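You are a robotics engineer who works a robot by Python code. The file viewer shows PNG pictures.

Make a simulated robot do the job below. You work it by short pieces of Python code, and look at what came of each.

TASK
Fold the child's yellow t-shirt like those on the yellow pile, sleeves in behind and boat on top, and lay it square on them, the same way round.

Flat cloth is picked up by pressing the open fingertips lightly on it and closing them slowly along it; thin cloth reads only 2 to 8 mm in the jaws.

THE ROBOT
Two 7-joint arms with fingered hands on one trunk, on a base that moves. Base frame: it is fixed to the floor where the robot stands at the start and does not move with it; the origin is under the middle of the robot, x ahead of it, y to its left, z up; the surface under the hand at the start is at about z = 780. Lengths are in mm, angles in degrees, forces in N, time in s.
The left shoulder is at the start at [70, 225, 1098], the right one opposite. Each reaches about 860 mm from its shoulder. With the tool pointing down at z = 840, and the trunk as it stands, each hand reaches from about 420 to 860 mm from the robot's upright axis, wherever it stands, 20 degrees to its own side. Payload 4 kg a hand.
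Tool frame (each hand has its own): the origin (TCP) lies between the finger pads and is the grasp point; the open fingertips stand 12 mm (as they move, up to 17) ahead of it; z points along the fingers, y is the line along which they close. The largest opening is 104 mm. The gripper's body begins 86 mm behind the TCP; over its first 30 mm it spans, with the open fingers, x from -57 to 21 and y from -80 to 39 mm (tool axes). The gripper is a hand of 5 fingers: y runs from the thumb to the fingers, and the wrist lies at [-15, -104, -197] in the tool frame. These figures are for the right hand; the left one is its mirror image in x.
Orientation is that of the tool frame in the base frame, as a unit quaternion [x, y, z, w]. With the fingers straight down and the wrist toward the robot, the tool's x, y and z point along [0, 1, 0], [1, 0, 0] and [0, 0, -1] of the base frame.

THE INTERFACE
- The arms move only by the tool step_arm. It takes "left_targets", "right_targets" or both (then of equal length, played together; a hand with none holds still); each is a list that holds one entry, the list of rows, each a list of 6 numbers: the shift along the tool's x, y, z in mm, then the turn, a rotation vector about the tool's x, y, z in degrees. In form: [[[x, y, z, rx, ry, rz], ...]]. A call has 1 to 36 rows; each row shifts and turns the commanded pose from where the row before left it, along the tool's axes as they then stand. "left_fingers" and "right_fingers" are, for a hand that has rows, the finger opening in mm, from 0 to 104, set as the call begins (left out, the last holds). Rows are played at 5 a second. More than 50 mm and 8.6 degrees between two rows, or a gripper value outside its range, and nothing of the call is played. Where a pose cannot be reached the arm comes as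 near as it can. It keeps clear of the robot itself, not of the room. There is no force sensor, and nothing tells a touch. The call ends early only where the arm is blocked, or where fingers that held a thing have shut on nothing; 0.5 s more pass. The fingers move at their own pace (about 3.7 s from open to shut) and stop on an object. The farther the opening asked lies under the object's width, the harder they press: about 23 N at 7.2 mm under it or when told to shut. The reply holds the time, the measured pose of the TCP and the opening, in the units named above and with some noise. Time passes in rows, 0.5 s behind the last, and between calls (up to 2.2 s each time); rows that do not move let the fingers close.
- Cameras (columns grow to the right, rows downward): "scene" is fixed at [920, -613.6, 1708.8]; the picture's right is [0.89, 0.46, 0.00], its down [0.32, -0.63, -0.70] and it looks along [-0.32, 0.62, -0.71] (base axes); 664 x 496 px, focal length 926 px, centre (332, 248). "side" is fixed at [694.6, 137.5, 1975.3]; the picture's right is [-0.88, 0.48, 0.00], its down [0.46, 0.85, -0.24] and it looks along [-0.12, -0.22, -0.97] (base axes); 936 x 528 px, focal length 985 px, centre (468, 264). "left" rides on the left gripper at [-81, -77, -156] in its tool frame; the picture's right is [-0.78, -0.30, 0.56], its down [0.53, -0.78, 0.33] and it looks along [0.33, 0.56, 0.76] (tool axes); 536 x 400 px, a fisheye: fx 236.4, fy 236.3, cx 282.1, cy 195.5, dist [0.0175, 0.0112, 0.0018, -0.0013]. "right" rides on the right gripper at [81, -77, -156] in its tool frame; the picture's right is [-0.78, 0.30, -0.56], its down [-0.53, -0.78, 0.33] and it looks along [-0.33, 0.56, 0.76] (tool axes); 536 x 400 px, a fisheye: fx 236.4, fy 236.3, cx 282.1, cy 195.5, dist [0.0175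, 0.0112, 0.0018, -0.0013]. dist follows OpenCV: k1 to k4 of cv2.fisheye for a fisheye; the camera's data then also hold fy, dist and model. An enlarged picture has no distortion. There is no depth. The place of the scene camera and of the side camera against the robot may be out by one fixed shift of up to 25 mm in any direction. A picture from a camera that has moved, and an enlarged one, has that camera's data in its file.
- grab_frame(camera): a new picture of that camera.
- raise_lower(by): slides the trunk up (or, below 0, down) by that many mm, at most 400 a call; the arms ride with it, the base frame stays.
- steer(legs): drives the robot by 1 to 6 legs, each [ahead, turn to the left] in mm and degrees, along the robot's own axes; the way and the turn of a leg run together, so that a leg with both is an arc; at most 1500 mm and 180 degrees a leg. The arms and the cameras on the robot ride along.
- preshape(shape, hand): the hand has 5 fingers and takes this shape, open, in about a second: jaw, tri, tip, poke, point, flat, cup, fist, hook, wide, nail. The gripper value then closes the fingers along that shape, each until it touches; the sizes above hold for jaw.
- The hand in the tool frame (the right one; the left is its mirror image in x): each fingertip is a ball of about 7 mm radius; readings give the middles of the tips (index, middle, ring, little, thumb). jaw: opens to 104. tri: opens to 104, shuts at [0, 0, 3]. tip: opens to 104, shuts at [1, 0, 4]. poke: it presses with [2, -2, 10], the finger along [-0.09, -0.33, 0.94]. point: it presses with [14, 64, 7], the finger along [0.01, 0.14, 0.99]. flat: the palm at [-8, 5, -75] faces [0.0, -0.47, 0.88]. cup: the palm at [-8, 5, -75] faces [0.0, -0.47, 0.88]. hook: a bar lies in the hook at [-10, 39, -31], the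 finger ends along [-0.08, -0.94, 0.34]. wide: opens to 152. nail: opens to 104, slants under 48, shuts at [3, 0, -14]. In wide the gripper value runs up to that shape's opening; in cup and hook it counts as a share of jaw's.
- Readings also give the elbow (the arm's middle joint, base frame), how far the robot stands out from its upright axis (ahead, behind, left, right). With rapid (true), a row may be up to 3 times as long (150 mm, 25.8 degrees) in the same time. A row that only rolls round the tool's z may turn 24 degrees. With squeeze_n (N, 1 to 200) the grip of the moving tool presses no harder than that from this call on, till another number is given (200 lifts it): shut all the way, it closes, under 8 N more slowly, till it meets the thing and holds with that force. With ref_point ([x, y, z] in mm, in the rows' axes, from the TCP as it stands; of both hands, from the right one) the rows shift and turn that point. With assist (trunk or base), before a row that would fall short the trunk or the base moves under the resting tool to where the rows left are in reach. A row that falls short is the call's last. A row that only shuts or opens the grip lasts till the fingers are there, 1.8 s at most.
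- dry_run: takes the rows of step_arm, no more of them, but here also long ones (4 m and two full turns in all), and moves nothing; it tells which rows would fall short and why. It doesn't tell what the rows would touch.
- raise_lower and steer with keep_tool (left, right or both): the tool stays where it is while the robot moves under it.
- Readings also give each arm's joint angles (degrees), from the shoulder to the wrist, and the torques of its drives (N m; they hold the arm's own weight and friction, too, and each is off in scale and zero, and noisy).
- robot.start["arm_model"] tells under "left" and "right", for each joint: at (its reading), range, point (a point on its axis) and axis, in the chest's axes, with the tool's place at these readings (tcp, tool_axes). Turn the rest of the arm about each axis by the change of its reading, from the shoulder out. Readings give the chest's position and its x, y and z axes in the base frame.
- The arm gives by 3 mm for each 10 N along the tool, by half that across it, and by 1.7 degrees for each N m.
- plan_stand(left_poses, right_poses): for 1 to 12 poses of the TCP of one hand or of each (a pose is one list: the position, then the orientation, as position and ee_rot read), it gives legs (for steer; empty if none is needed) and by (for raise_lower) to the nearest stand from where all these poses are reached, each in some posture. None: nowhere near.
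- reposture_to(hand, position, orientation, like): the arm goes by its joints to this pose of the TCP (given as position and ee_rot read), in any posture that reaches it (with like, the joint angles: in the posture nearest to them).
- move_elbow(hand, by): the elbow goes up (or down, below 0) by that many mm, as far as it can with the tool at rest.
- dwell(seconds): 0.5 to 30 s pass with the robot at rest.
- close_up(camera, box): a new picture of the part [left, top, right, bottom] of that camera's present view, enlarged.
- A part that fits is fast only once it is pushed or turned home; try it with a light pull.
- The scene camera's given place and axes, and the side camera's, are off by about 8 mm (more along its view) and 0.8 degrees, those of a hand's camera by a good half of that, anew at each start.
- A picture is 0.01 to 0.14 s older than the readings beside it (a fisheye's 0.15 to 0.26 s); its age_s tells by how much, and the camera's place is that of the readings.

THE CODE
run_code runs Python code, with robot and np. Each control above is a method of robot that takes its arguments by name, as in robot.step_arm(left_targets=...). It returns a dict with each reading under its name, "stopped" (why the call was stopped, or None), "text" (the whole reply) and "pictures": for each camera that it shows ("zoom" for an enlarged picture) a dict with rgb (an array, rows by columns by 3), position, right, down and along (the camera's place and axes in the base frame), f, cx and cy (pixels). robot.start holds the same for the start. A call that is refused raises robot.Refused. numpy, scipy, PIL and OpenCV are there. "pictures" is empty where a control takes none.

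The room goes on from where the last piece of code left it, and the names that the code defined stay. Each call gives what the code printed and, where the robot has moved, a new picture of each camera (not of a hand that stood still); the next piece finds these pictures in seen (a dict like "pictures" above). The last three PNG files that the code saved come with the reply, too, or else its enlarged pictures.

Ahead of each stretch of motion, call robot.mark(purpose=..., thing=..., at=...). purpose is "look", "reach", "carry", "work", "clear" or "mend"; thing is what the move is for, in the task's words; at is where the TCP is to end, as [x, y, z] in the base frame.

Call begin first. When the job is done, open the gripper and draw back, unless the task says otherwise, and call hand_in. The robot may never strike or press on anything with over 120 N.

Request:
begin()

```text
The code runs in /workdir/runs/start0.
t: 0.0
left_position: [517.1, 219.4, 1055.8]
left_ee_rot: [0.707, 0.707, 0.0, 0.0]
left_width: 103.7
left_shape: jaw
left_fingertips: [[-4.8, 58.0, 3.0], [11.4, 59.6, 3.7], [27.9, 60.1, 0.4], [42.7, 56.6, -19.7], [0.4, -59.5, 2.6]]
left_joint angles: [90.9, 52.9, -60.8, 115.4, 70.6, -97.9, 55.6]
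left_joint torques: [17.53, 0.21, 5.78, -0.89, -0.87, 0.39, -0.02]
left_elbow: [283.0, 478.0, 1111.0]
right_position: [560.2, -205.9, 1080.2]
right_ee_rot: [0.707, 0.708, 0.001, 0.001]
right_width: 103.7
right_shape: jaw
right_fingertips: [[6.0, 57.7, 2.9], [-10.1, 59.0, 3.3], [-27.7, 58.2, 0.0], [-42.8, 57.6, -19.2], [0.2, -58.8, 2.4]]
right_joint angles: [89.3, 43.8, -55.4, 104.1, -114.4, 101.8, -130.5]
right_joint torques: [13.97, 0.84, 7.93, -0.46, -0.57, -0.29, 0.27]
right_elbow: [320.0, -441.0, 1106.0]
trunk travel left (down, up): [-593.0, 347.0]
robot x, y, heading: [-1.0, 0.0, 0.1]
stands out: [640.0, 270.0, 550.0, 520.0]
chest position: [0.2, -0.0, 1097.5]
chest axes: [[1.0, 0.0, -0.0002], [0.0, 1.0, 0.0], [0.0002, 0.0, 1.0]]
at 0 s; pictures: scene, right, left, side
```

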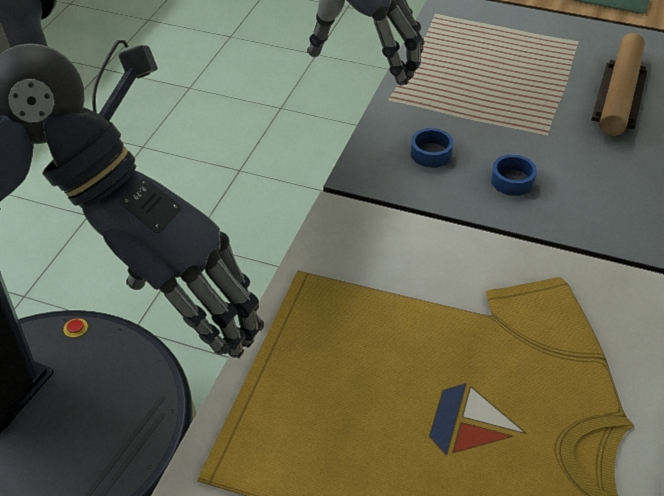

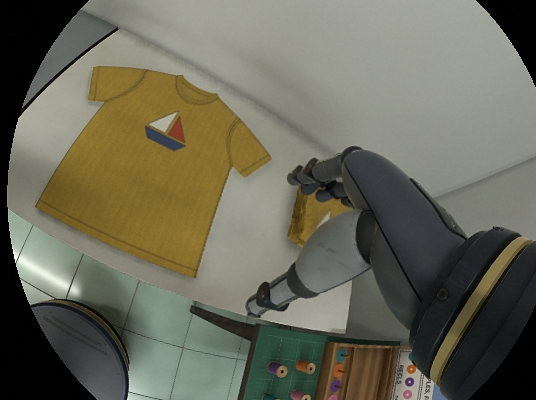

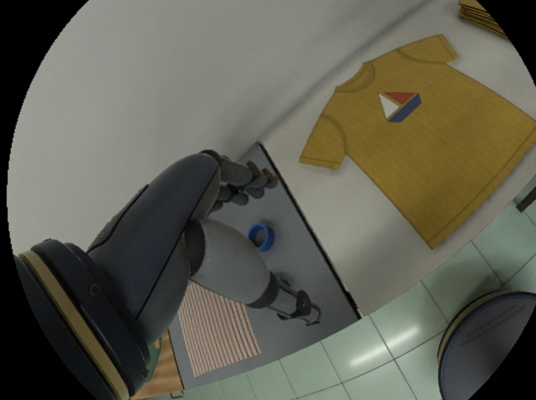

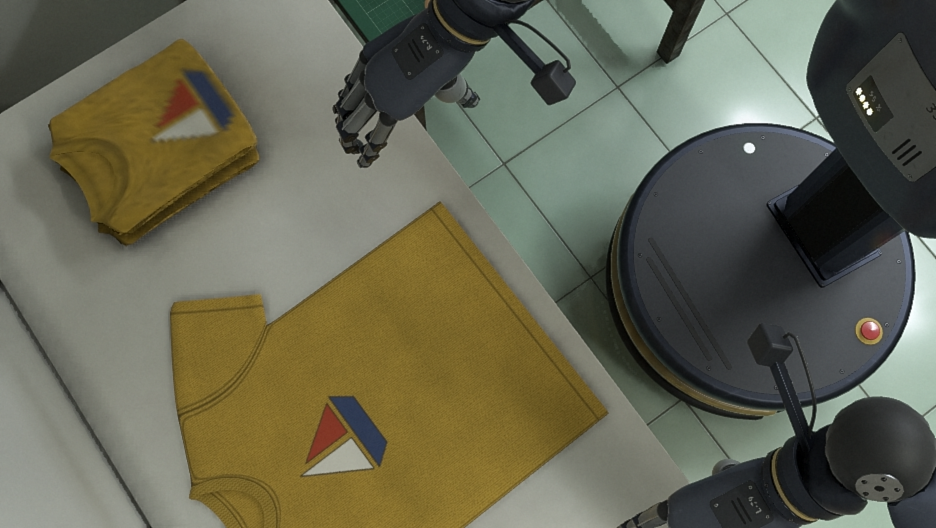

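```python
print(robot.start.keys())
print(robot.start['text'] if 'text' in robot.start else '')
for k,v in robot.start['pictures'].items():
    print(k,{a:(b if a!='rgb' else b.shape) for a,b in v.items()})
z1=robot.close_up(camera='side',box=[30,20,290,260])
from PIL import Image
Image.fromarray(z1['pictures']['zoom']['rgb']).save('z1.png')
print({a:(b if a!='rgb' else b.shape) for a,b in z1['pictures']['zoom'].items()})
z2=robot.close_up(camera='right',box=[270,160,370,260])
Image.fromarray(z2['pictures']['zoom']['rgb']).save('z2.png')
z3=robot.close_up(camera='left',box=[440,0,536,70])
Image.fromarray(z3['pictures']['zoom']['rgb']).save('z3.png')
print(robot.start['arm_model'])
```

```text
dict_keys(['stopped', 'text', 't', 'left_position', 'left_ee_rot', 'left_width', 'left_shape', 'left_fingertips', 'left_joint angles', 'left_joint torques', 'left_elbow', 'right_position', 'right_ee_rot', 'right_width', 'right_shape', 'right_fingertips', 'right_joint angles', 'right_joint torques', 'right_elbow', 'trunk travel left (down, up)', 'robot x, y, heading', 'stands out', 'chest position', 'chest axes', 'pictures', 'arm_model'])
t: 0.0
left_position: [517.1, 219.4, 1055.8]
left_ee_rot: [0.707, 0.707, 0.0, 0.0]
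left_width: 103.7
left_shape: jaw
left_fingertips: [[-4.8, 58.0, 3.0], [11.4, 59.6, 3.7], [27.9, 60.1, 0.4], [42.7, 56.6, -19.7], [0.4, -59.5, 2.6]]
left_joint angles: [90.9, 52.9, -60.8, 115.4, 70.6, -97.9, 55.6]
left_joint torques: [17.53, 0.21, 5.78, -0.89, -0.87, 0.39, -0.02]
left_elbow: [283.0, 478.0, 1111.0]
right_position: [560.2, -205.9, 1080.2]
right_ee_rot: [0.707, 0.708, 0.001, 0.001]
right_width: 103.7
right_shape: jaw
right_fingertips: [[6.0, 57.7, 2.9], [-10.1, 59.0, 3.3], [-27.7, 58.2, 0.0], [-42.8, 57.6, -19.2], [0.2, -58.8, 2.4]]
right_joint angles: [89.3, 43.8, -55.4, 104.1, -114.4, 101.8, -130.5]
right_joint torques: [13.97, 0.84, 7.93, -0.46, -0.57, -0.29, 0.27]
right_elbow: [320.0, -441.0, 1106.0]
trunk travel left (down, up): [-593.0, 347.0]
robot x, y, heading: [-1.0, 0.0, 0.1]
stands out: [640.0, 270.0, 550.0, 520.0]
chest position: [0.2, -0.0, 1097.5]
chest axes: [[1.0, 0.0, -0.0002], [0.0, 1.0, 0.0], [0.0002, 0.0, 1.0]]
scene {'position': array([ 920. , -613.6, 1708.8]), 'right': array([0.8902, 0.4556, 0.    ]), 'down': array([ 0.3246, -0.6341, -0.7018]), 'along': array([-0.3198,  0.6247, -0.7124]), 'f': 925.5, 'cx': 332.0, 'cy': 248.0, 'age_s': 0.027, 'rgb': (496, 664, 3)}
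right {'position': array([ 482.3, -124.1, 1235.7]), 'right': array([ 0.2961, -0.7759,  0.5571]), 'down': array([-0.7774, -0.5347, -0.3315]), 'along': array([ 0.5551, -0.335 , -0.7615]), 'f': 236.4, 'cx': 282.1, 'cy': 195.5, 'fy': 236.3, 'dist': array([ 0.0175,  0.0112,  0.0018, -0.0013]), 'model': 'fisheye', 'age_s': 0.17, 'rgb': (400, 536, 3)}
left {'position': array([ 439.9,  137.8, 1212.1]), 'right': array([-0.298 , -0.776 , -0.5559]), 'down': array([-0.7773,  0.5353, -0.3305]), 'along': array([ 0.5541,  0.3336, -0.7627]), 'f': 236.4, 'cx': 282.1, 'cy': 195.5, 'fy': 236.3, 'dist': array([ 0.0175,  0.0112,  0.0018, -0.0013]), 'model': 'fisheye', 'age_s': 0.202, 'rgb': (400, 536, 3)}
side {'position': array([ 694.6,  137.5, 1975.3]), 'right': array([-0.8798,  0.4754,  0.    ]), 'down': array([ 0.4609,  0.853 , -0.2448]), 'along': array([-0.1164, -0.2154, -0.9696]), 'f': 985.3, 'cx': 468.0, 'cy': 264.0, 'age_s': 0.051, 'rgb': (528, 936, 3)}
{'position': array([ 694.6,  137.5, 1975.3]), 'right': array([-0.8798,  0.4754,  0.    ]), 'down': array([ 0.4609,  0.853 , -0.2448]), 'along': array([-0.1164, -0.2154, -0.9696]), 'f': 2167.6, 'cx': 1029.6, 'cy': 536.8, 'age_s': 0.051, 'rgb': (528, 936, 3)}
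{'left': {'at': [90.87, 52.91, -60.81, 115.35, 70.63, -97.93, 55.64], 'range': [[-66.0, 170.0], [-23.0, 147.0], [-147.0, 147.0], [2.0, 144.0], [-164.0, 164.0], [-115.0, 115.0], [-172.0, 172.0]], 'point': [[69.8, 155.0, 0.1], [69.8, 225.0, 0.1], [129.5, 303.9, 1.0], [282.6, 477.7, 13.1], [335.5, 406.5, 61.8], [412.3, 234.2, 155.9], [445.4, 234.2, 112.0]], 'axis': [[0.0, -1.0, 0.0], [-0.0153, 0.0, 0.9999], [-0.603, -0.7977, -0.0092], [0.4024, -0.2941, -0.8669], [-0.3642, 0.8174, -0.4464], [-0.6589, -0.5649, -0.4967], [-0.6016, -0.0006, 0.7988]], 'slides': [False, False, False, False, False, False, False], 'tcp': [516.7, 219.3, -41.4], 'tool_axes': [[-0.0009, 1.0, 0.0001], [1.0, 0.0009, -0.0002], [-0.0002, 0.0001, -1.0]]}, 'right': {'at': [89.31, 43.8, -55.45, 104.14, -114.4, 101.77, -130.46], 'range': [[-66.0, 170.0], [-23.0, 147.0], [-147.0, 147.0], [2.0, 144.0], [-164.0, 164.0], [-115.0, 115.0], [-172.0, 172.0]], 'point': [[69.8, -155.0, 0.1], [69.8, -225.0, 0.1], [141.3, -293.5, -0.8], [319.5, -441.5, 8.4], [374.3, -378.1, 65.1], [455.1, -220.9, 180.1], [488.2, -220.9, 136.2]], 'axis': [[0.0, -1.0, 0.0], [-0.0119, 0.0, -0.9999], [0.7218, -0.6921, -0.0086], [-0.3827, -0.4094, 0.8282], [0.3829, 0.7455, 0.5455], [-0.6076, 0.648, -0.4592], [0.6031, 0.0002, -0.7977]], 'slides': [False, False, False, False, False, False, False], 'tcp': [559.8, -205.9, -17.0], 'tool_axes': [[-0.001, 1.0, -0.0005], [1.0, 0.001, 0.0015], [0.0015, -0.0005, -1.0]]}}
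at 0 s; pictures: z1.png, z2.png, z3.png
```

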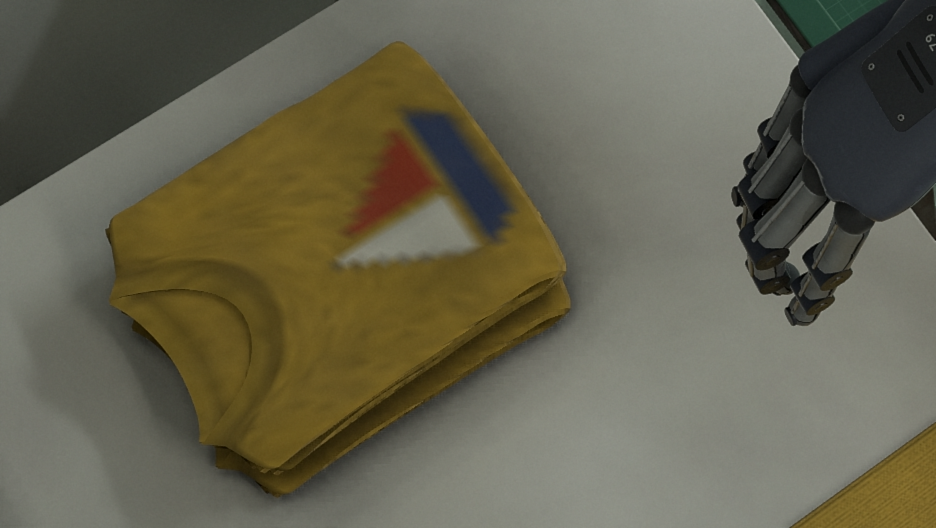

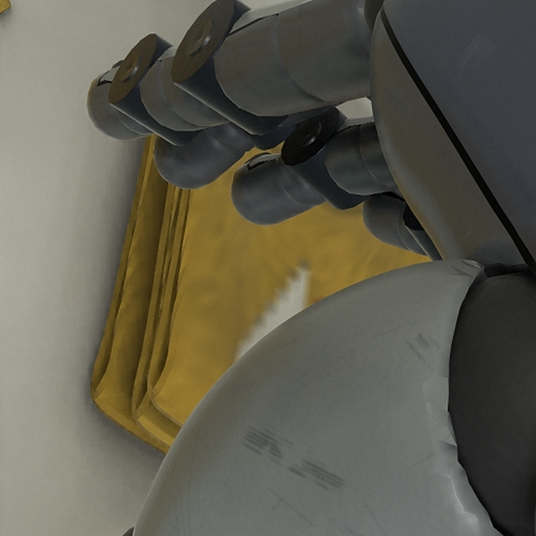

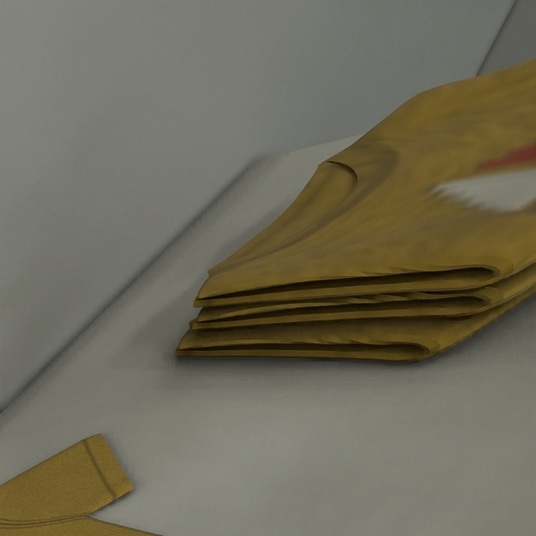

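```python
import cv2
from PIL import Image, ImageDraw
from scipy.spatial.transform import Rotation as Rot
def proj(c,P):
    P=np.asarray(P,float); d=P-np.asarray(c['position'])
    x=d@np.asarray(c['right']); y=d@np.asarray(c['down']); z=d@np.asarray(c['along'])
    if c.get('model')=='fisheye':
        r=np.hypot(x,y); th=np.arctan2(r,z); k=c['dist']
        td=th*(1+k[0]*th**2+k[1]*th**4+k[2]*th**6+k[3]*th**8)
        s=td/np.maximum(r,1e-9)
        return np.stack([c['cx']+c['f']*x*s,c['cy']+c['fy']*y*s],-1)
    z=np.where(z<1,1e-3,z)
    return np.stack([c['cx']+c['f']*x/z,c['cy']+c['f']*y/z],-1)
def ray(c,uv):
    u,v=uv
    if c.get('model')=='fisheye':
        a=(u-c['cx'])/c['f']; b=(v-c['cy'])/c['fy']; td=np.hypot(a,b); k=c['dist']; th=td
        for i in range(20):
            th=td/(1+k[0]*th**2+k[1]*th**4+k[2]*th**6+k[3]*th**8)
        d=np.array([np.sin(th)*a/max(td,1e-9),np.sin(th)*b/max(td,1e-9),np.cos(th)])
    else:
        d=np.array([(u-c['cx'])/c['f'],(v-c['cy'])/c['f'],1.])
    d=d[0]*np.asarray(c['right'])+d[1]*np.asarray(c['down'])+d[2]*np.asarray(c['along'])
    return d/np.linalg.norm(d)
def hit(c,uv,z=780):
    d=ray(c,uv); p=np.asarray(c['position']); return p+d*(z-p[2])/d[2]
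def tri(obs):
    A=np.zeros((3,3)); b=np.zeros(3)
    for c,uv in obs:
        d=ray(c,uv); M=np.eye(3)-np.outer(d,d); A+=M; b+=M@np.asarray(c['position'])
    p=np.linalg.solve(A,b)
    return p,[round(float(np.linalg.norm(np.cross(p-np.asarray(c['position']),ray(c,uv)))),1) for c,uv in obs]
def topview(c,z=780,xr=(300,1100),yr=(-800,400),s=1.0,grid=100,name=None):
    # picture: up = +x, left = +y
    W=int((yr[1]-yr[0])*s); H=int((xr[1]-xr[0])*s)
    Y=yr[1]-(np.arange(W)+.5)/s; X=xr[1]-(np.arange(H)+.5)/s
    P=np.stack([np.repeat(X[:,None],W,1),np.repeat(Y[None],H,0),np.full((H,W),z)],-1)
    uv=proj(c,P).astype(np.float32)
    im=cv2.remap(np.ascontiguousarray(c['rgb']),uv[...,0]-0.5,uv[...,1]-0.5,cv2.INTER_CUBIC)
    raw=im.copy()
    if grid:
        ov=im.copy()
        for x in range(int(np.ceil(xr[0]/grid)*grid),int(xr[1])+1,grid):
            r=int((xr[1]-x)*s); cv2.line(ov,(0,r),(W,r),(0,255,255),1); cv2.putText(im,str(x),(2,r-2),0,0.45,(255,255,255),1);cv2.putText(ov,str(x),(2,r-2),0,0.45,(255,255,255),1)
        for y in range(int(np.ceil(yr[0]/grid)*grid),int(yr[1])+1,grid):
            r=int((yr[1]-y)*s); cv2.line(ov,(r,0),(r,H),(0,255,255),1); cv2.putText(im,str(y),(r+2,12),0,0.45,(255,255,255),1);cv2.putText(ov,str(y),(r+2,12),0,0.45,(255,255,255),1)
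        im=cv2.addWeighted(im,0.7,ov,0.3,0)
    if name: Image.fromarray(im).save(name)
    return raw
S0=robot.start['pictures']
topview(S0['side'],name='t_side.png');topview(S0['right'],name='t_right.png');topview(S0['left'],name='t_left.png')
pts={'hemL':dict(side=(607,413),scene=(298,271),right=(36,206),left=(432,249)),
'hemR':dict(side=(440,202),scene=(197,481),right=(196,277)),
'masttop':dict(side=(301,476),scene=(525,433),right=(175,111),left=(378,93)),
'pitR':dict(side=(267,324),right=(232,167),left=(446,63)),
'pitL':dict(scene=(491,315),right=(105,102),left=(346,154)),
}
for k,o in pts.items():
    print(k,{c:hit(S0[c],uv).round(0)[:2].tolist() for c,uv in o.items()},tri([(S0[c],uv) for c,uv in o.items()]))
```

```text
hemL {'side': [492.0, 115.0], 'scene': [482.0, 140.0], 'right': [490.0, 112.0], 'left': [484.0, 104.0]} (array([490.1358247 , 110.66228215, 800.56781963]), [6.6, 10.6, 8.3, 10.1])
hemR {'side': [544.0, -216.0], 'scene': [536.0, -197.0], 'right': [543.0, -218.0]} (array([ 543.89274358, -210.30398822,  803.28064933]), [2.9, 3.0, 5.3])
masttop {'side': [849.0, 6.0], 'scene': [845.0, 32.0], 'right': [840.0, 12.0], 'left': [843.0, -5.0]} (array([840.09993338,   8.52621207, 793.02542953]), [7.0, 13.5, 7.9, 12.4])
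pitR {'side': [805.0, -179.0], 'right': [800.0, -179.0], 'left': [801.0, -193.0]} (array([ 799.54502567, -181.62171503,  784.39460501]), [6.7, 3.4, 8.0])
pitL {'scene': [746.0, 186.0], 'right': [750.0, 155.0], 'left': [748.0, 148.0]} (array([743.75743096, 152.53127242, 797.67323455]), [15.4, 7.4, 8.5])
at 0 s; pictures: t_side.png, t_right.png, t_left.png
```

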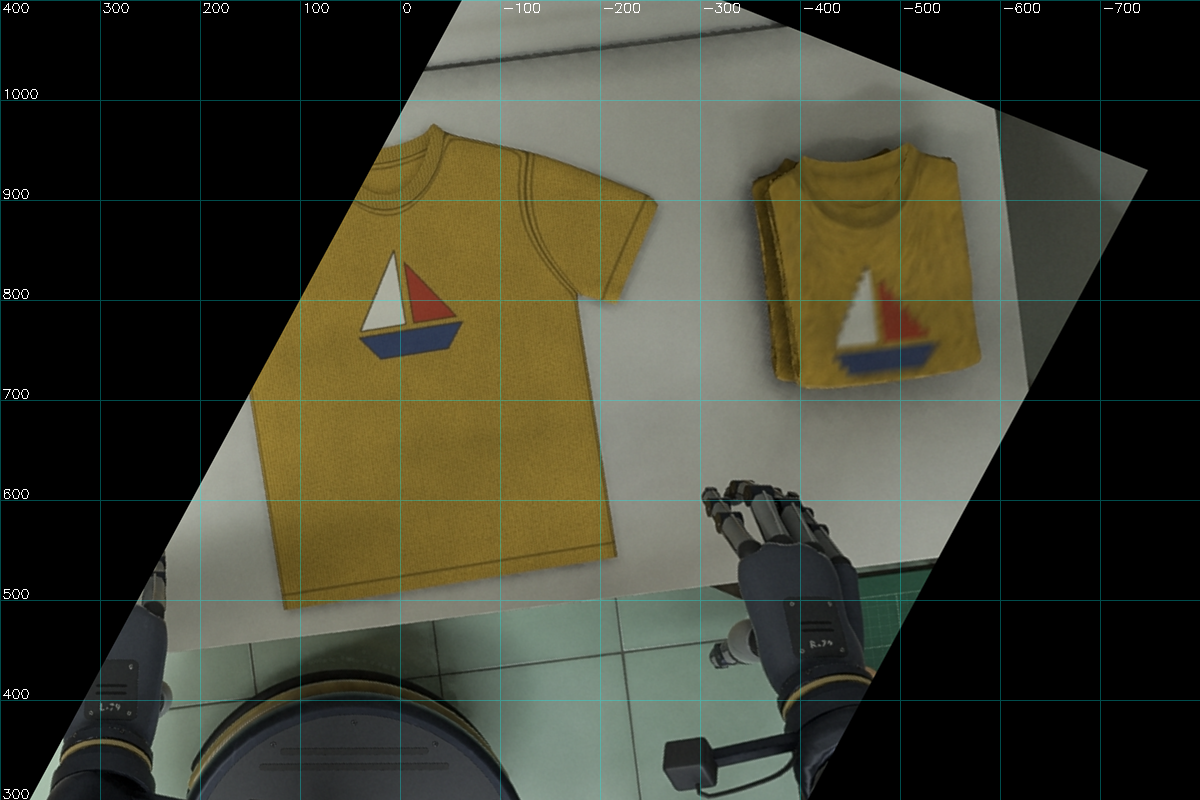

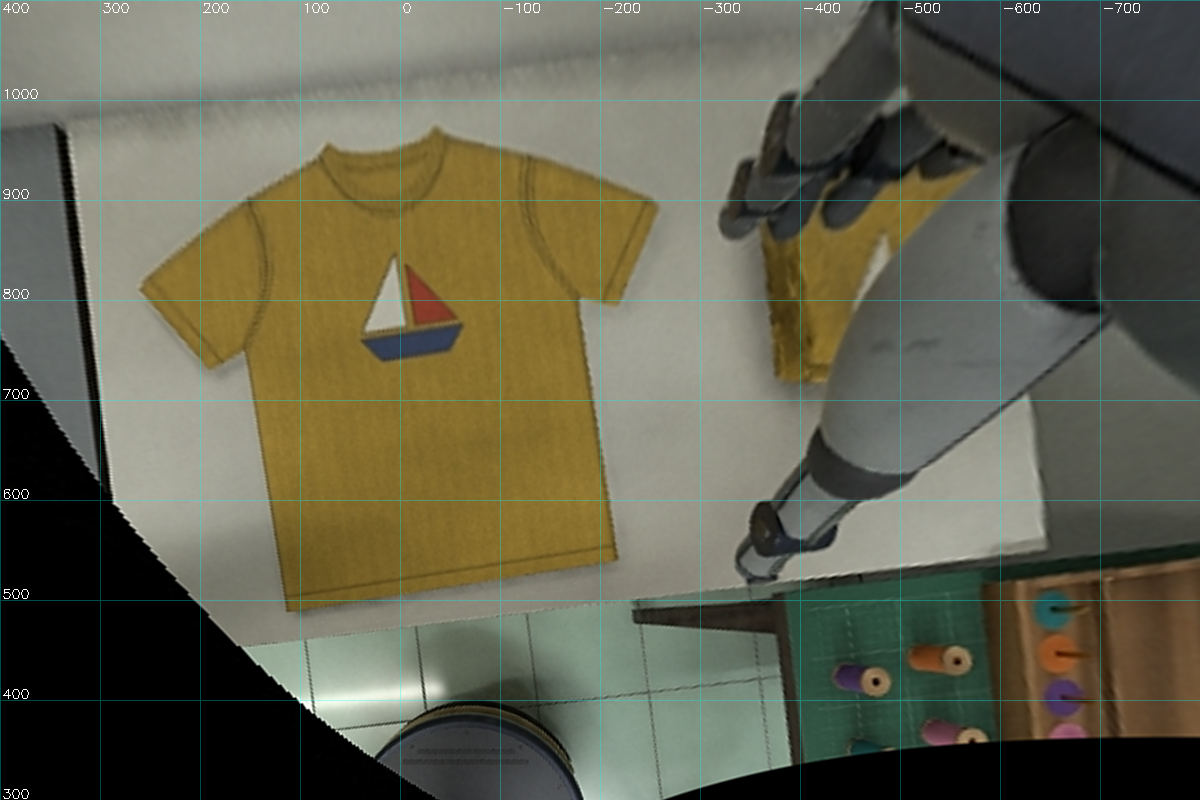

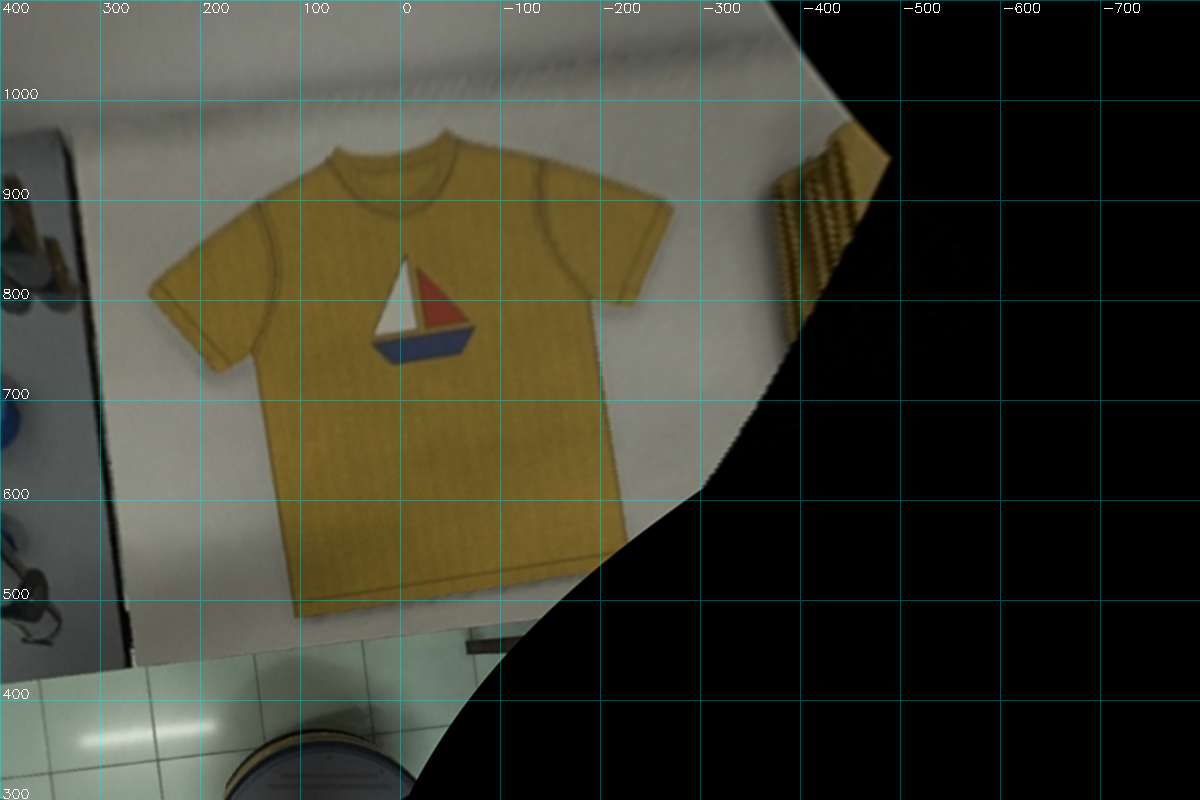

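```python
def zoom(cam,box,name=None):
    z=robot.close_up(camera=cam,box=[int(b) for b in box])['pictures']['zoom']
    if name: Image.fromarray(z['rgb']).save(name)
    return z
za=zoom('scene',[180,420,290,496],'za.png')
zb=zoom('scene',[540,390,664,496],'zb.png')
zc=zoom('scene',[470,260,600,360],'zc.png')
```

```text
at 0 s; pictures: za.png, zb.png, zc.png
```

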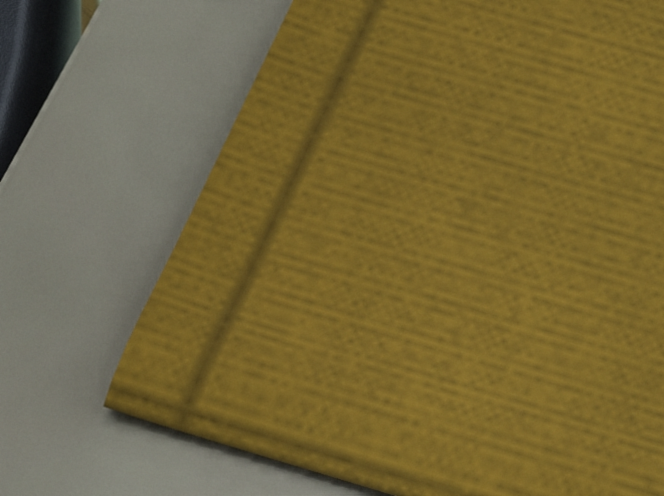

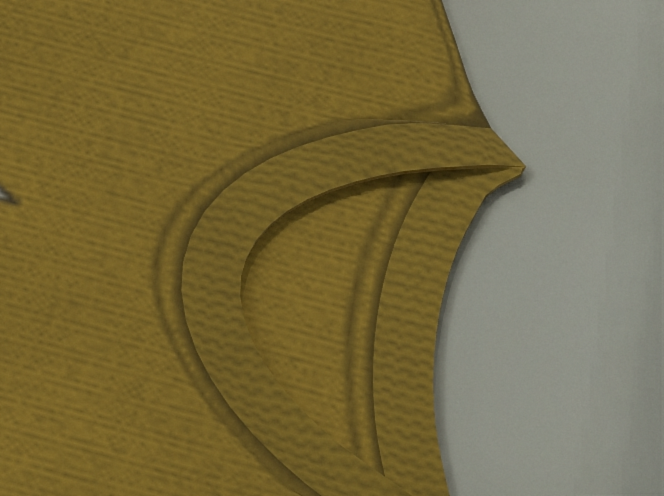

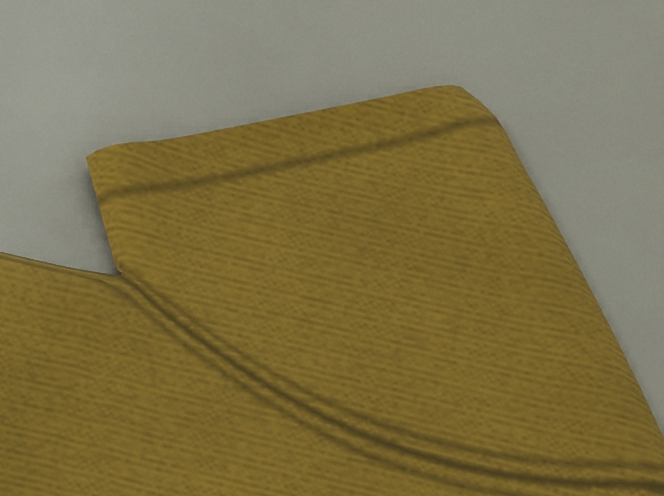

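```python
zd=zoom('right',[100,250,400,400],'zd.png')
ze=zoom('side',[300,0,936,360],'ze.png')
zf=zoom('left',[330,200,536,400],'zf.png')
```

```text
at 0 s; pictures: zd.png, ze.png, zf.png
```

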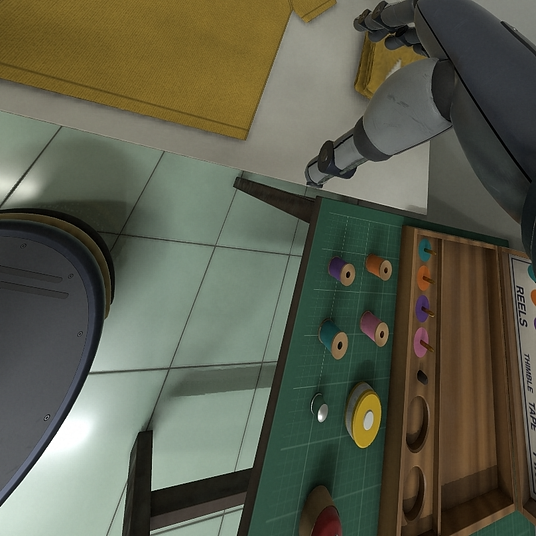

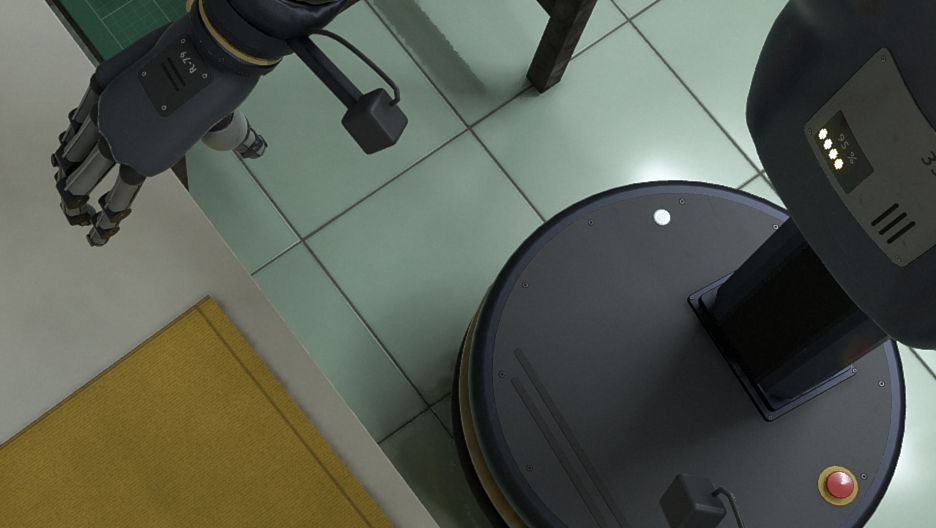

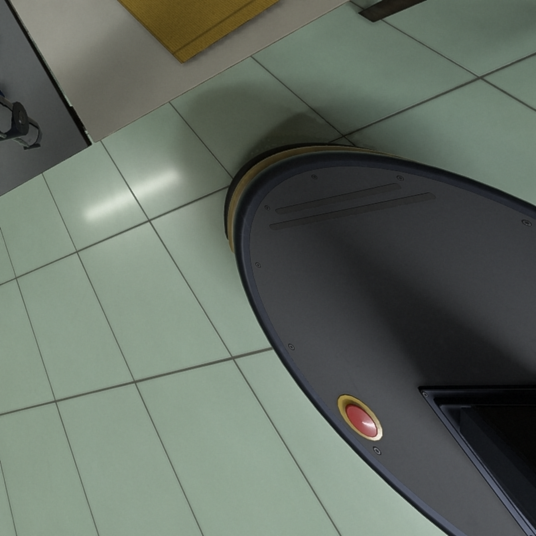

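```python
zR=zoom('right',[20,50,290,290],'zR.png')
zL=zoom('left',[290,20,536,260],'zL.png')
zL2=zoom('left',[410,200,470,260],'zL2.png')
```

```text
at 0 s; pictures: zR.png, zL.png, zL2.png
```

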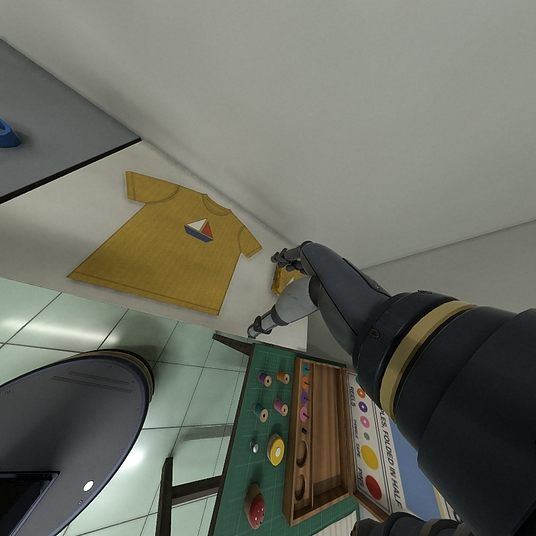

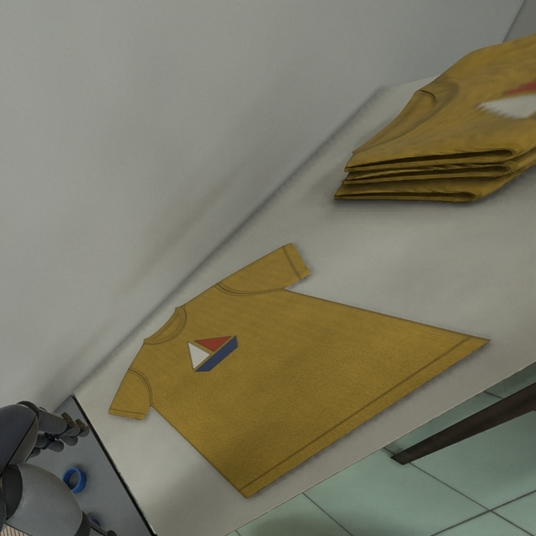

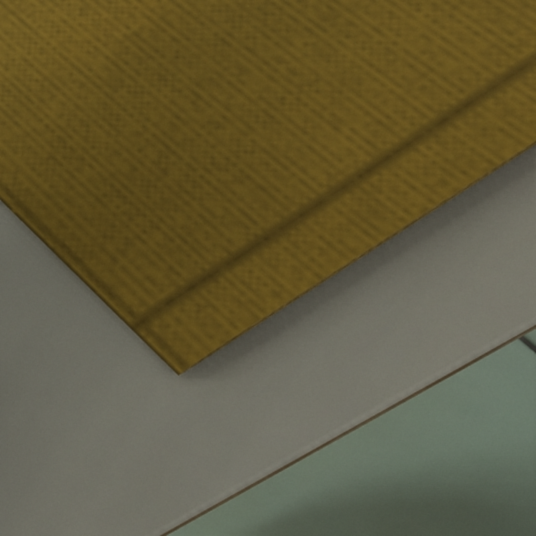

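```python
def zoom_at(cam,c,P,mm=45):
    P=np.asarray(P,float)
    q=proj(c,[P+[a,b,0] for a in(-mm,mm) for b in(-mm,mm)])
    H,W=c['rgb'].shape[:2]
    u=proj(c,P)
    if not(0<u[0]<W and 0<u[1]<H): return None
    l,t=q.min(0); r,b=q.max(0)
    l=max(l,0);t=max(t,0);r=min(r,W);b=min(b,H)
    try: return zoom(cam,[l,t,r,b])
    except robot.Refused as e:
        print(e); return None
feat={'hemL':(490,112),'hemR':(543,-217),'pitR':(801,-180),'pitL':(750,154),'colR':(972,-36),'colL':(955,74),'slR':(897,-256),'slL':(811,258),'boat':(775,-8),'mast':(842,2)}
off={'side':(2,2),'right':(0,0),'left':(-3,-10),'scene':(-3,25)}
patches={};rows=[]
for cam in ['right','left','side','scene']:
    row=[]
    for k,p in feat.items():
        P=[p[0]+off[cam][0],p[1]+off[cam][1],780]
        z=zoom_at(cam,S0[cam],P)
        if z is None: row.append(np.zeros((180,180,3),np.uint8)); continue
        im=topview(z,780,(P[0]-30,P[0]+30),(P[1]-30,P[1]+30),s=3,grid=0)
        patches[cam,k]=(im,P,z); row.append(im)
    rows.append(np.hstack(row))
Image.fromarray(np.vstack(rows)).save('col.png')
```

```text
at 0 s; pictures: col.png
```

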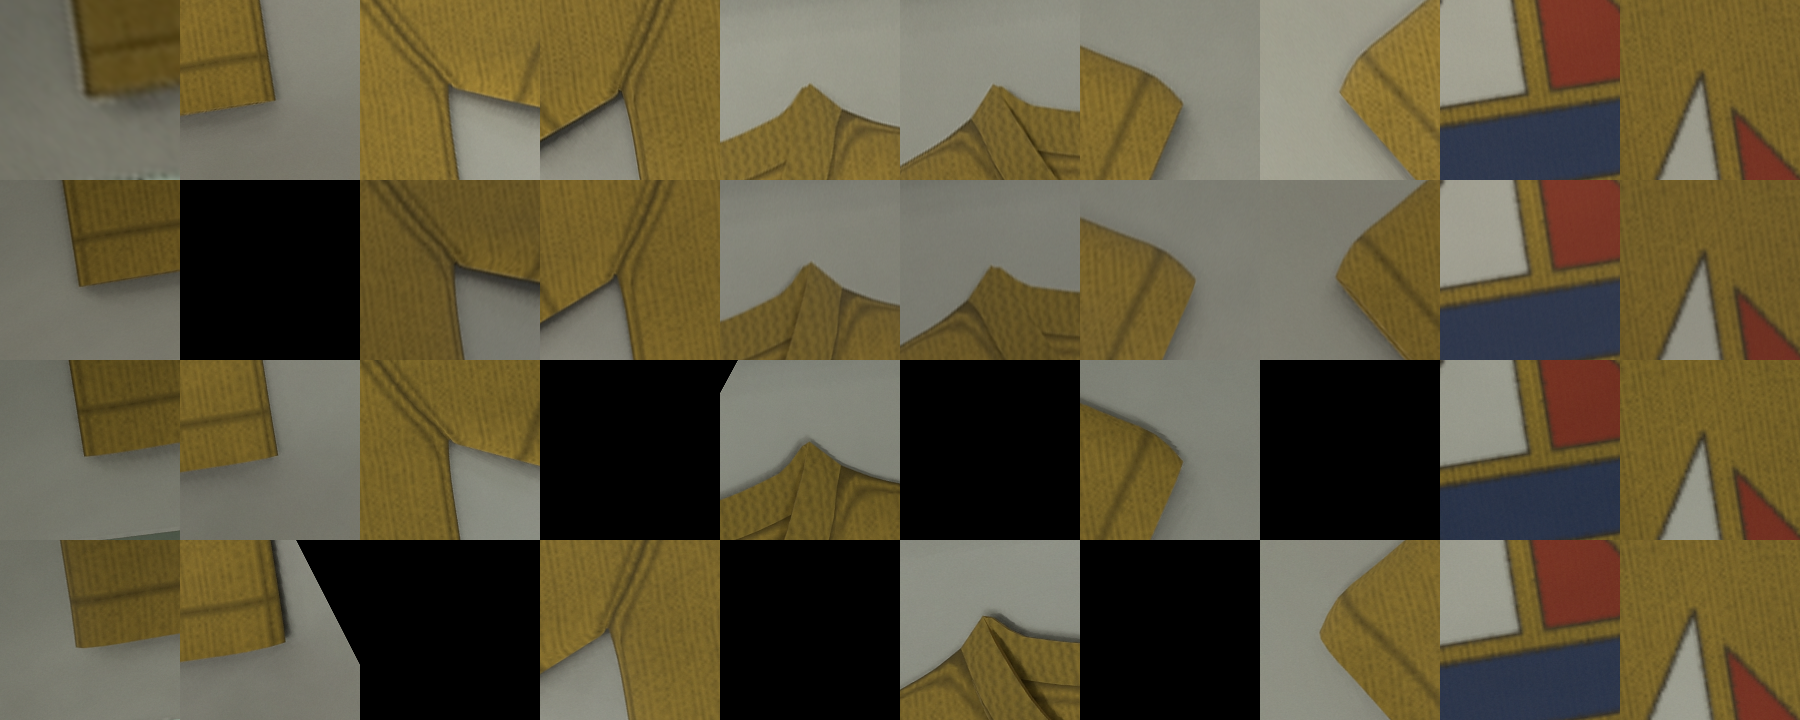

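```python
picks={'right':dict(hemL=(86,96),hemR=(275,100),pitR=(450,88),pitL=(621,91),colR=(810,85),colL=(995,85),slR=(1183,104),slL=(1340,92),boat=(1526,93),mast=(1702,72)),
'left':dict(hemL=(79,286),pitR=(456,263),pitL=(616,275),colR=(811,263),colL=(994,266),slR=(1195,281),slL=(1336,278),boat=(1530,274),mast=(1704,251)),
'side':dict(hemL=(85,456),hemR=(278,456),pitR=(450,441),colR=(809,441),slR=(1183,462),boat=(1528,453),mast=(1704,432)),
'scene':dict(hemL=(76,647),hemR=(285,642),pitL=(610,630),colL=(985,616),slL=(1319,633),boat=(1522,633),mast=(1694,608))}
obs=[]
for cam,d in picks.items():
    for k,(u,v) in d.items():
        P=patches[cam,k][1]; Q=np.array([P[0]+30-(v%180)/3,P[1]+30-(u%180)/3,780.])
        dd=Q-S0[cam]['position']; obs.append((cam,k,dd/np.linalg.norm(dd)))
def tips(st,h):
    R=Rot.from_quat(st[h+'_ee_rot']).as_matrix(); return np.array(st[h+'_position'])+np.array(st[h+'_fingertips'])@R.T
def overlay(z,Ps,r=7):
    im=z['rgb'].copy()
    for P in Ps:
        u=proj(z,P); dist=(np.asarray(P)-z['position'])@z['along']
        cv2.circle(im,(int(round(u[0])),int(round(u[1]))),int(r*z['f']/dist),(0,255,0),1)
    return im
TR=tips(robot.start,'right');TL=tips(robot.start,'left')
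a=zoom('side',[325,70,495,175]); b=zoom('scene',[190,290,290,365]); c=zoom('scene',[295,10,435,100])
Image.fromarray(overlay(a,TR)).save('a.png');Image.fromarray(np.hstack([overlay(b,TR),overlay(c,TL)])).save('b.png')
d=zoom('right',[225,160,345,325]);e=zoom('left',[215,160,335,335])
Image.fromarray(np.hstack([overlay(d,TR),overlay(e,TL)])).save('c.png')
ZA,ZB,ZC,ZD,ZE=a,b,c,d,e
print(proj(a,TR).round(),proj(b,TR).round(),proj(c,TL).round(),proj(d,TR).round(),proj(e,TL).round())
```

```text
[[276. 438.]
 [233. 373.]
 [193. 289.]
 [149. 184.]
 [794. 145.]] [[ 329.  351.]
 [ 274.  443.]
 [ 194.  522.]
 [ 112.  513.]
 [-424.   76.]] [[457. 455.]
 [490. 425.]
 [519. 380.]
 [534. 280.]
 [ 52. 319.]] [[291.  68.]
 [329.  92.]
 [374. 119.]
 [449. 127.]
 [175. 461.]] [[258.  67.]
 [224.  89.]
 [184. 109.]
 [115. 121.]
 [369. 432.]]
at 0 s; pictures: a.png, b.png, c.png
```

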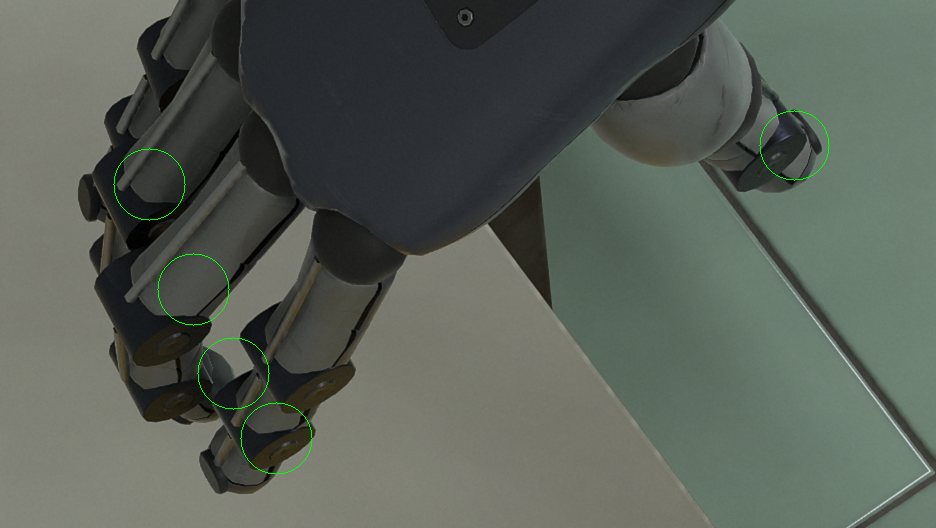

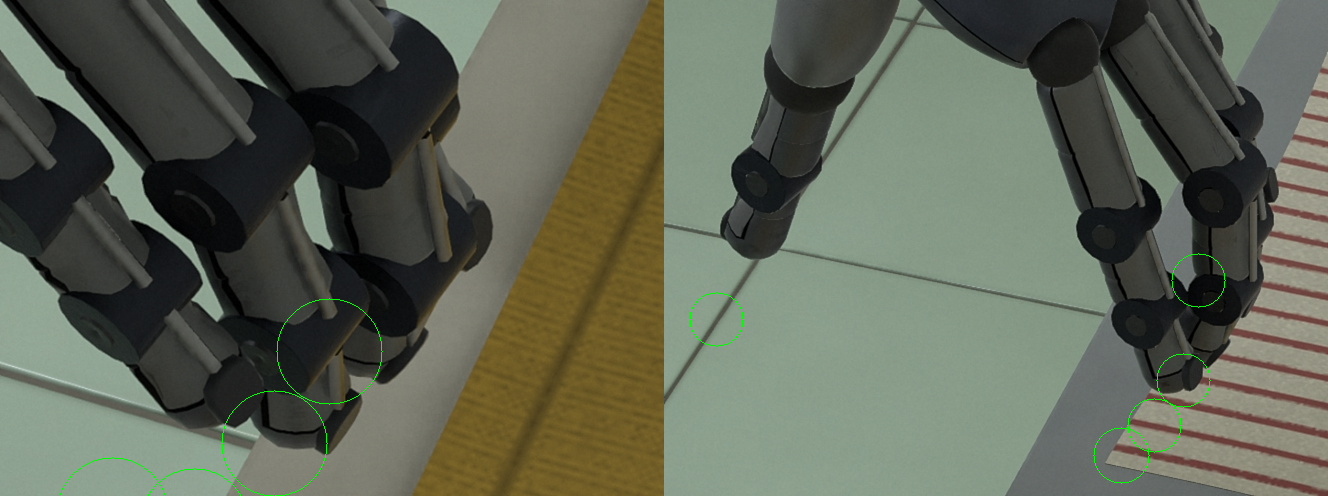

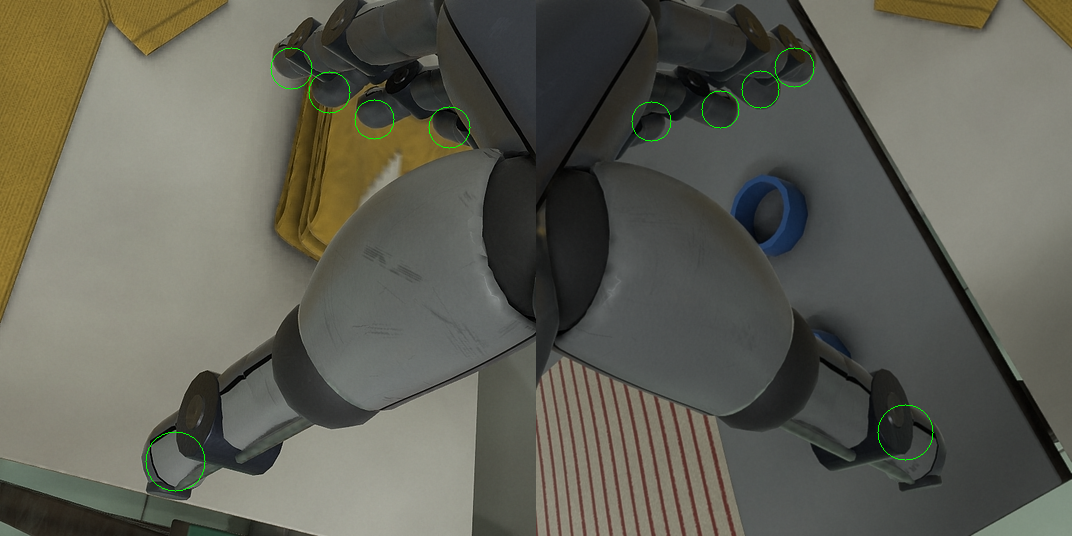

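```python
from scipy.optimize import least_squares
anch=[('side',TR[0],ray(ZA,(243,458))),('side',TR[4],ray(ZA,(783,158))),
('scene',TR[1],ray(ZB,(380,335))),('scene',TR[2],ray(ZB,(303,400))),('scene',TL[4],ray(ZC,(93,228))),('scene',TL[0],ray(ZC,(506,363))),
('right',TR[4],ray(ZD,(172,460))),('right',TR[0],ray(ZD,(291,60))),('right',TR[1],ray(ZD,(329,87))),('right',TR[2],ray(ZD,(374,110))),
('left',TL[4],ray(ZE,(381,452))),('left',TL[0],ray(ZE,(259,66))),('left',TL[1],ray(ZE,(224,87))),('left',TL[2],ray(ZE,(183,104)))]
cams=['right','left','side','scene']; fk=list(feat)
def unpack(x):
    C={c:(x[6*i:6*i+3],x[6*i+3:6*i+6]) for i,c in enumerate(cams)}; sh=x[24:27]; z0=x[27]; F={k:x[28+3*i:31+3*i] for i,k in enumerate(fk)}
    return C,sh,z0,F
def res(x):
    C,sh,z0,F=unpack(x); r=[]
    def e(cam,P,d):
        p=S0[cam]['position']+C[cam][0]+(sh if cam in('side','scene') else 0); d=Rot.from_rotvec(np.radians(C[cam][1])).apply(d)
        return np.cross(P-p,d)
    for cam,k,d in obs: r+=list(e(cam,F[k],d)/0.6)
    for cam,P,d in anch: r+=list(e(cam,P,d)/1.8)
    for c in cams:
        s=(5,0.5) if c in('side','scene') else (2.7,0.27)
        r+=list(C[c][0]/s[0])+list(C[c][1]/s[1])
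    r+=list(sh/12)
    for k in fk: r.append((F[k][2]-z0)/1.5)
    return np.array(r)
x0=np.concatenate([np.zeros(27),[783]]+[[*feat[k],783] for k in fk])
sol=least_squares(res,x0); C,sh,z0,F=unpack(sol.x)
np.set_printoptions(precision=1,suppress=True,linewidth=160)
print(sol.cost,sh,z0,np.sqrt(np.linalg.inv(sol.jac.T@sol.jac)[27,27]))
for c in cams: print(c,C[c][0],C[c][1].round(2).tolist())
for k in fk: print(k,F[k])
```

```text
13.466742214955804 [ -8.9  -4.9 -12.7] 783.7061820187985 2.041056855575628
right [-1.  -1.1 -0.5] [-0.09, 0.19, 0.06]
left [ 3.4  1.7 -4.5] [0.27, -0.04, 0.08]
side [2.4 0.9 0.1] [-0.12, 0.05, -0.09]
scene [-3.9 -1.7 -2.3] [-0.44, -0.14, -0.23]
hemL [485.  109.8 782.8]
hemR [ 536.7 -219.4  783.9]
pitR [ 796.4 -180.8  783.4]
pitL [744.  152.4 782.8]
colR [965.3 -38.4 783.2]
colL [947.8  68.5 783.5]
slR [ 884.1 -259.9  784.4]
slL [803.  255.  783.6]
boat [767.  -10.1 784.8]
mast [840.1   1.4 784.8]
at 0 s; pictures: none, as the robot has not moved
```

```python
R0={h:Rot.from_quat(robot.start[h+'_ee_rot']) for h in('left','right')}
def fix(c,cam,st=None):
    c=dict(c); dp=C[cam][0].copy(); dr=np.radians(C[cam][1])
    if cam in('side','scene'): dp=dp+sh
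    elif st is not None:
        D=Rot.from_quat(st[cam+'_ee_rot'])*R0[cam].inv(); dp=D.apply(dp); dr=D.apply(dr)
    c['position']=np.asarray(c['position'])+dp
    for k in('right','down','along'): c[k]=Rot.from_rotvec(dr).apply(np.asarray(c[k]))
    return c
zs=fix(zoom('side',[35,25,275,255],'zs.png'),'side')
zl=fix(zoom('left',[452,0,520,45],'zl.png'),'left')
zr=fix(zoom('right',[280,180,340,255],'zr.png'),'right')
```

```text
at 0 s; pictures: zs.png, zl.png, zr.png
```

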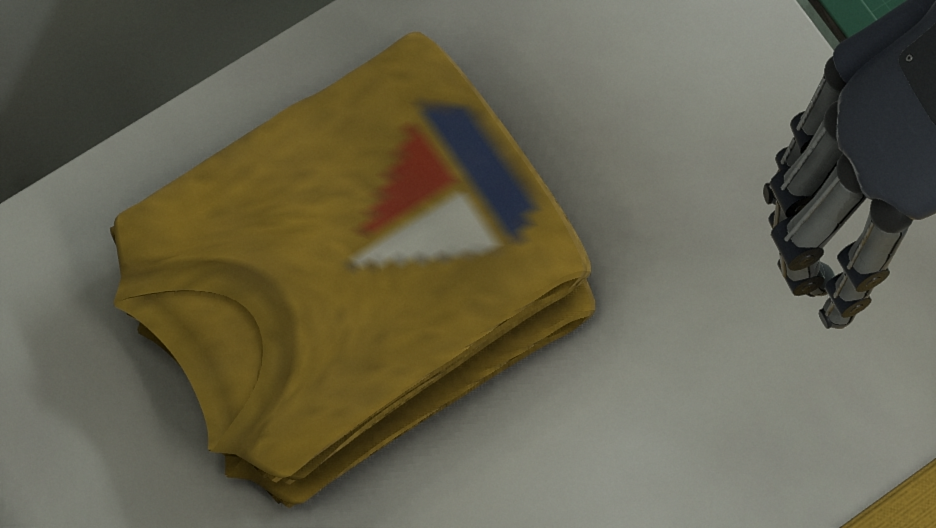

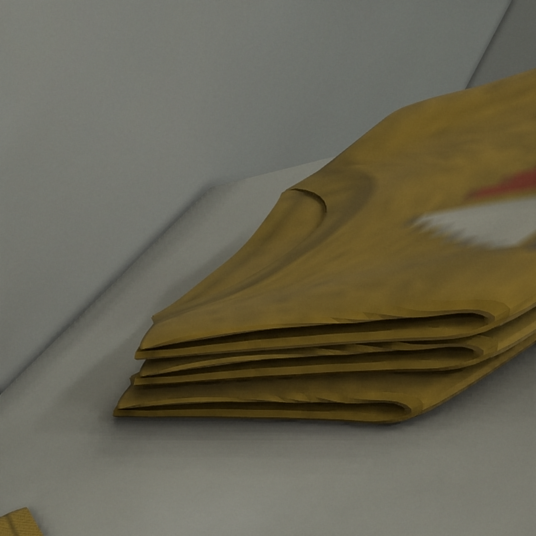

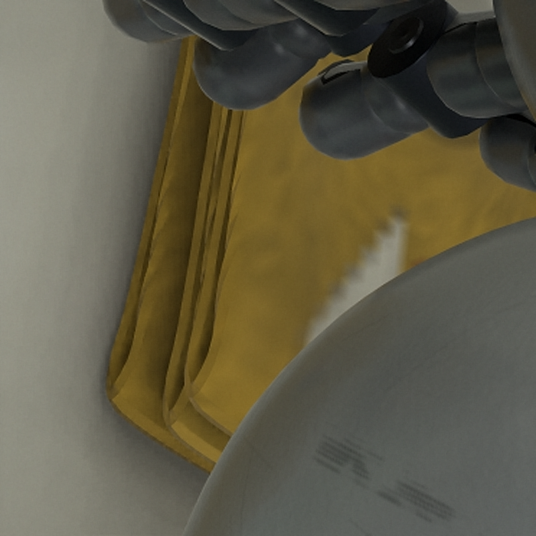

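```python
print('mast',tri([(zs,(349,265)),(zl,(411,224)),(zr,(401,214))]))
print('colR',tri([(zs,(116,303)),(zl,(283,192))]))
print('colL',tri([(zs,(209,449)),(zl,(153,318))]))
print('shoulderL',tri([(zs,(285,478)),(zl,(140,347))]))
print('nearL top',tri([(zs,(588,273)),(zl,(495,316)),(zr,(192,392))]))
print('nearL bot',tri([(zs,(594,312)),(zl,(412,411)),(zr,(110,395))]))
print('farL bot',tri([(zs,(293,504)),(zl,(113,415))]))
cs=fix(S0['side'],'side');cr=fix(S0['right'],'right');cl=fix(S0['left'],'left');cc=fix(S0['scene'],'scene')
topview(zs,822,(640,960),(-620,-300),s=2.5,grid=50,name='pile.png')
print('table front',hit(cs,(332,0)),hit(cs,(690,482)),hit(cs,(520,256)))
print('wall',hit(cs,(0,281)),hit(cs,(150,527)),hit(cc,(664,480)))
print('table left',hit(cc,(324,191)),hit(cc,(664,272)))
zd_=fix(zd,'right'); ze_=fix(ze,'side'); zl_=fix(zL,'left')
print('side table legs',hit(zd_,(236,183),0),hit(zl_,(392,459),0),hit(zd_,(144,432),30),hit(ze_,(540,92),0))
print('side table corner',tri([(zd_,(316,197)),(ze_,(45,0))]),hit(zd_,(316,197),760),hit(zd_,(240,535),760))
```

```text
mast (array([ 816.2, -439.4,  836.2]), [0.4, 0.6, 0.7])
colR (array([ 933.7, -478.8,  834.5]), [0.9, 0.9])
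colL (array([ 922.5, -382.7,  831.1]), [0.3, 0.3])
shoulderL (array([ 892.2, -345.3,  840.6]), [0.3, 0.3])
nearL top (array([ 707.2, -373.1,  839.1]), [1.2, 2.8, 1.7])
nearL bot (array([ 714.5, -371.2,  794.2]), [0.9, 2.0, 1.2])
farL bot (array([ 904.2, -351.1,  788.9]), [1.2, 1.2])
table front [ 530.8 -536.4  780. ] [441.5 224.3 780. ] [ 482.9 -110.   780. ]
wall [1062.2 -388.   780. ] [1018.8  -30.9  780. ] [994.8  16.2 780. ]
table left [442.6 267.7 780. ] [923.1 330.1 780. ]
side table legs [ 476.9 -429.8    0. ] [ 491.6 -420.6    0. ] [-131.3 -503.4   30. ] [-142.3 -497.8    0. ]
side table corner (array([ 516.5, -520.8,  663.6]), [73.4, 73.4]) [ 502.7 -385.   760. ] [ 169.8 -428.8  760. ]
at 0 s; pictures: pile.png
```

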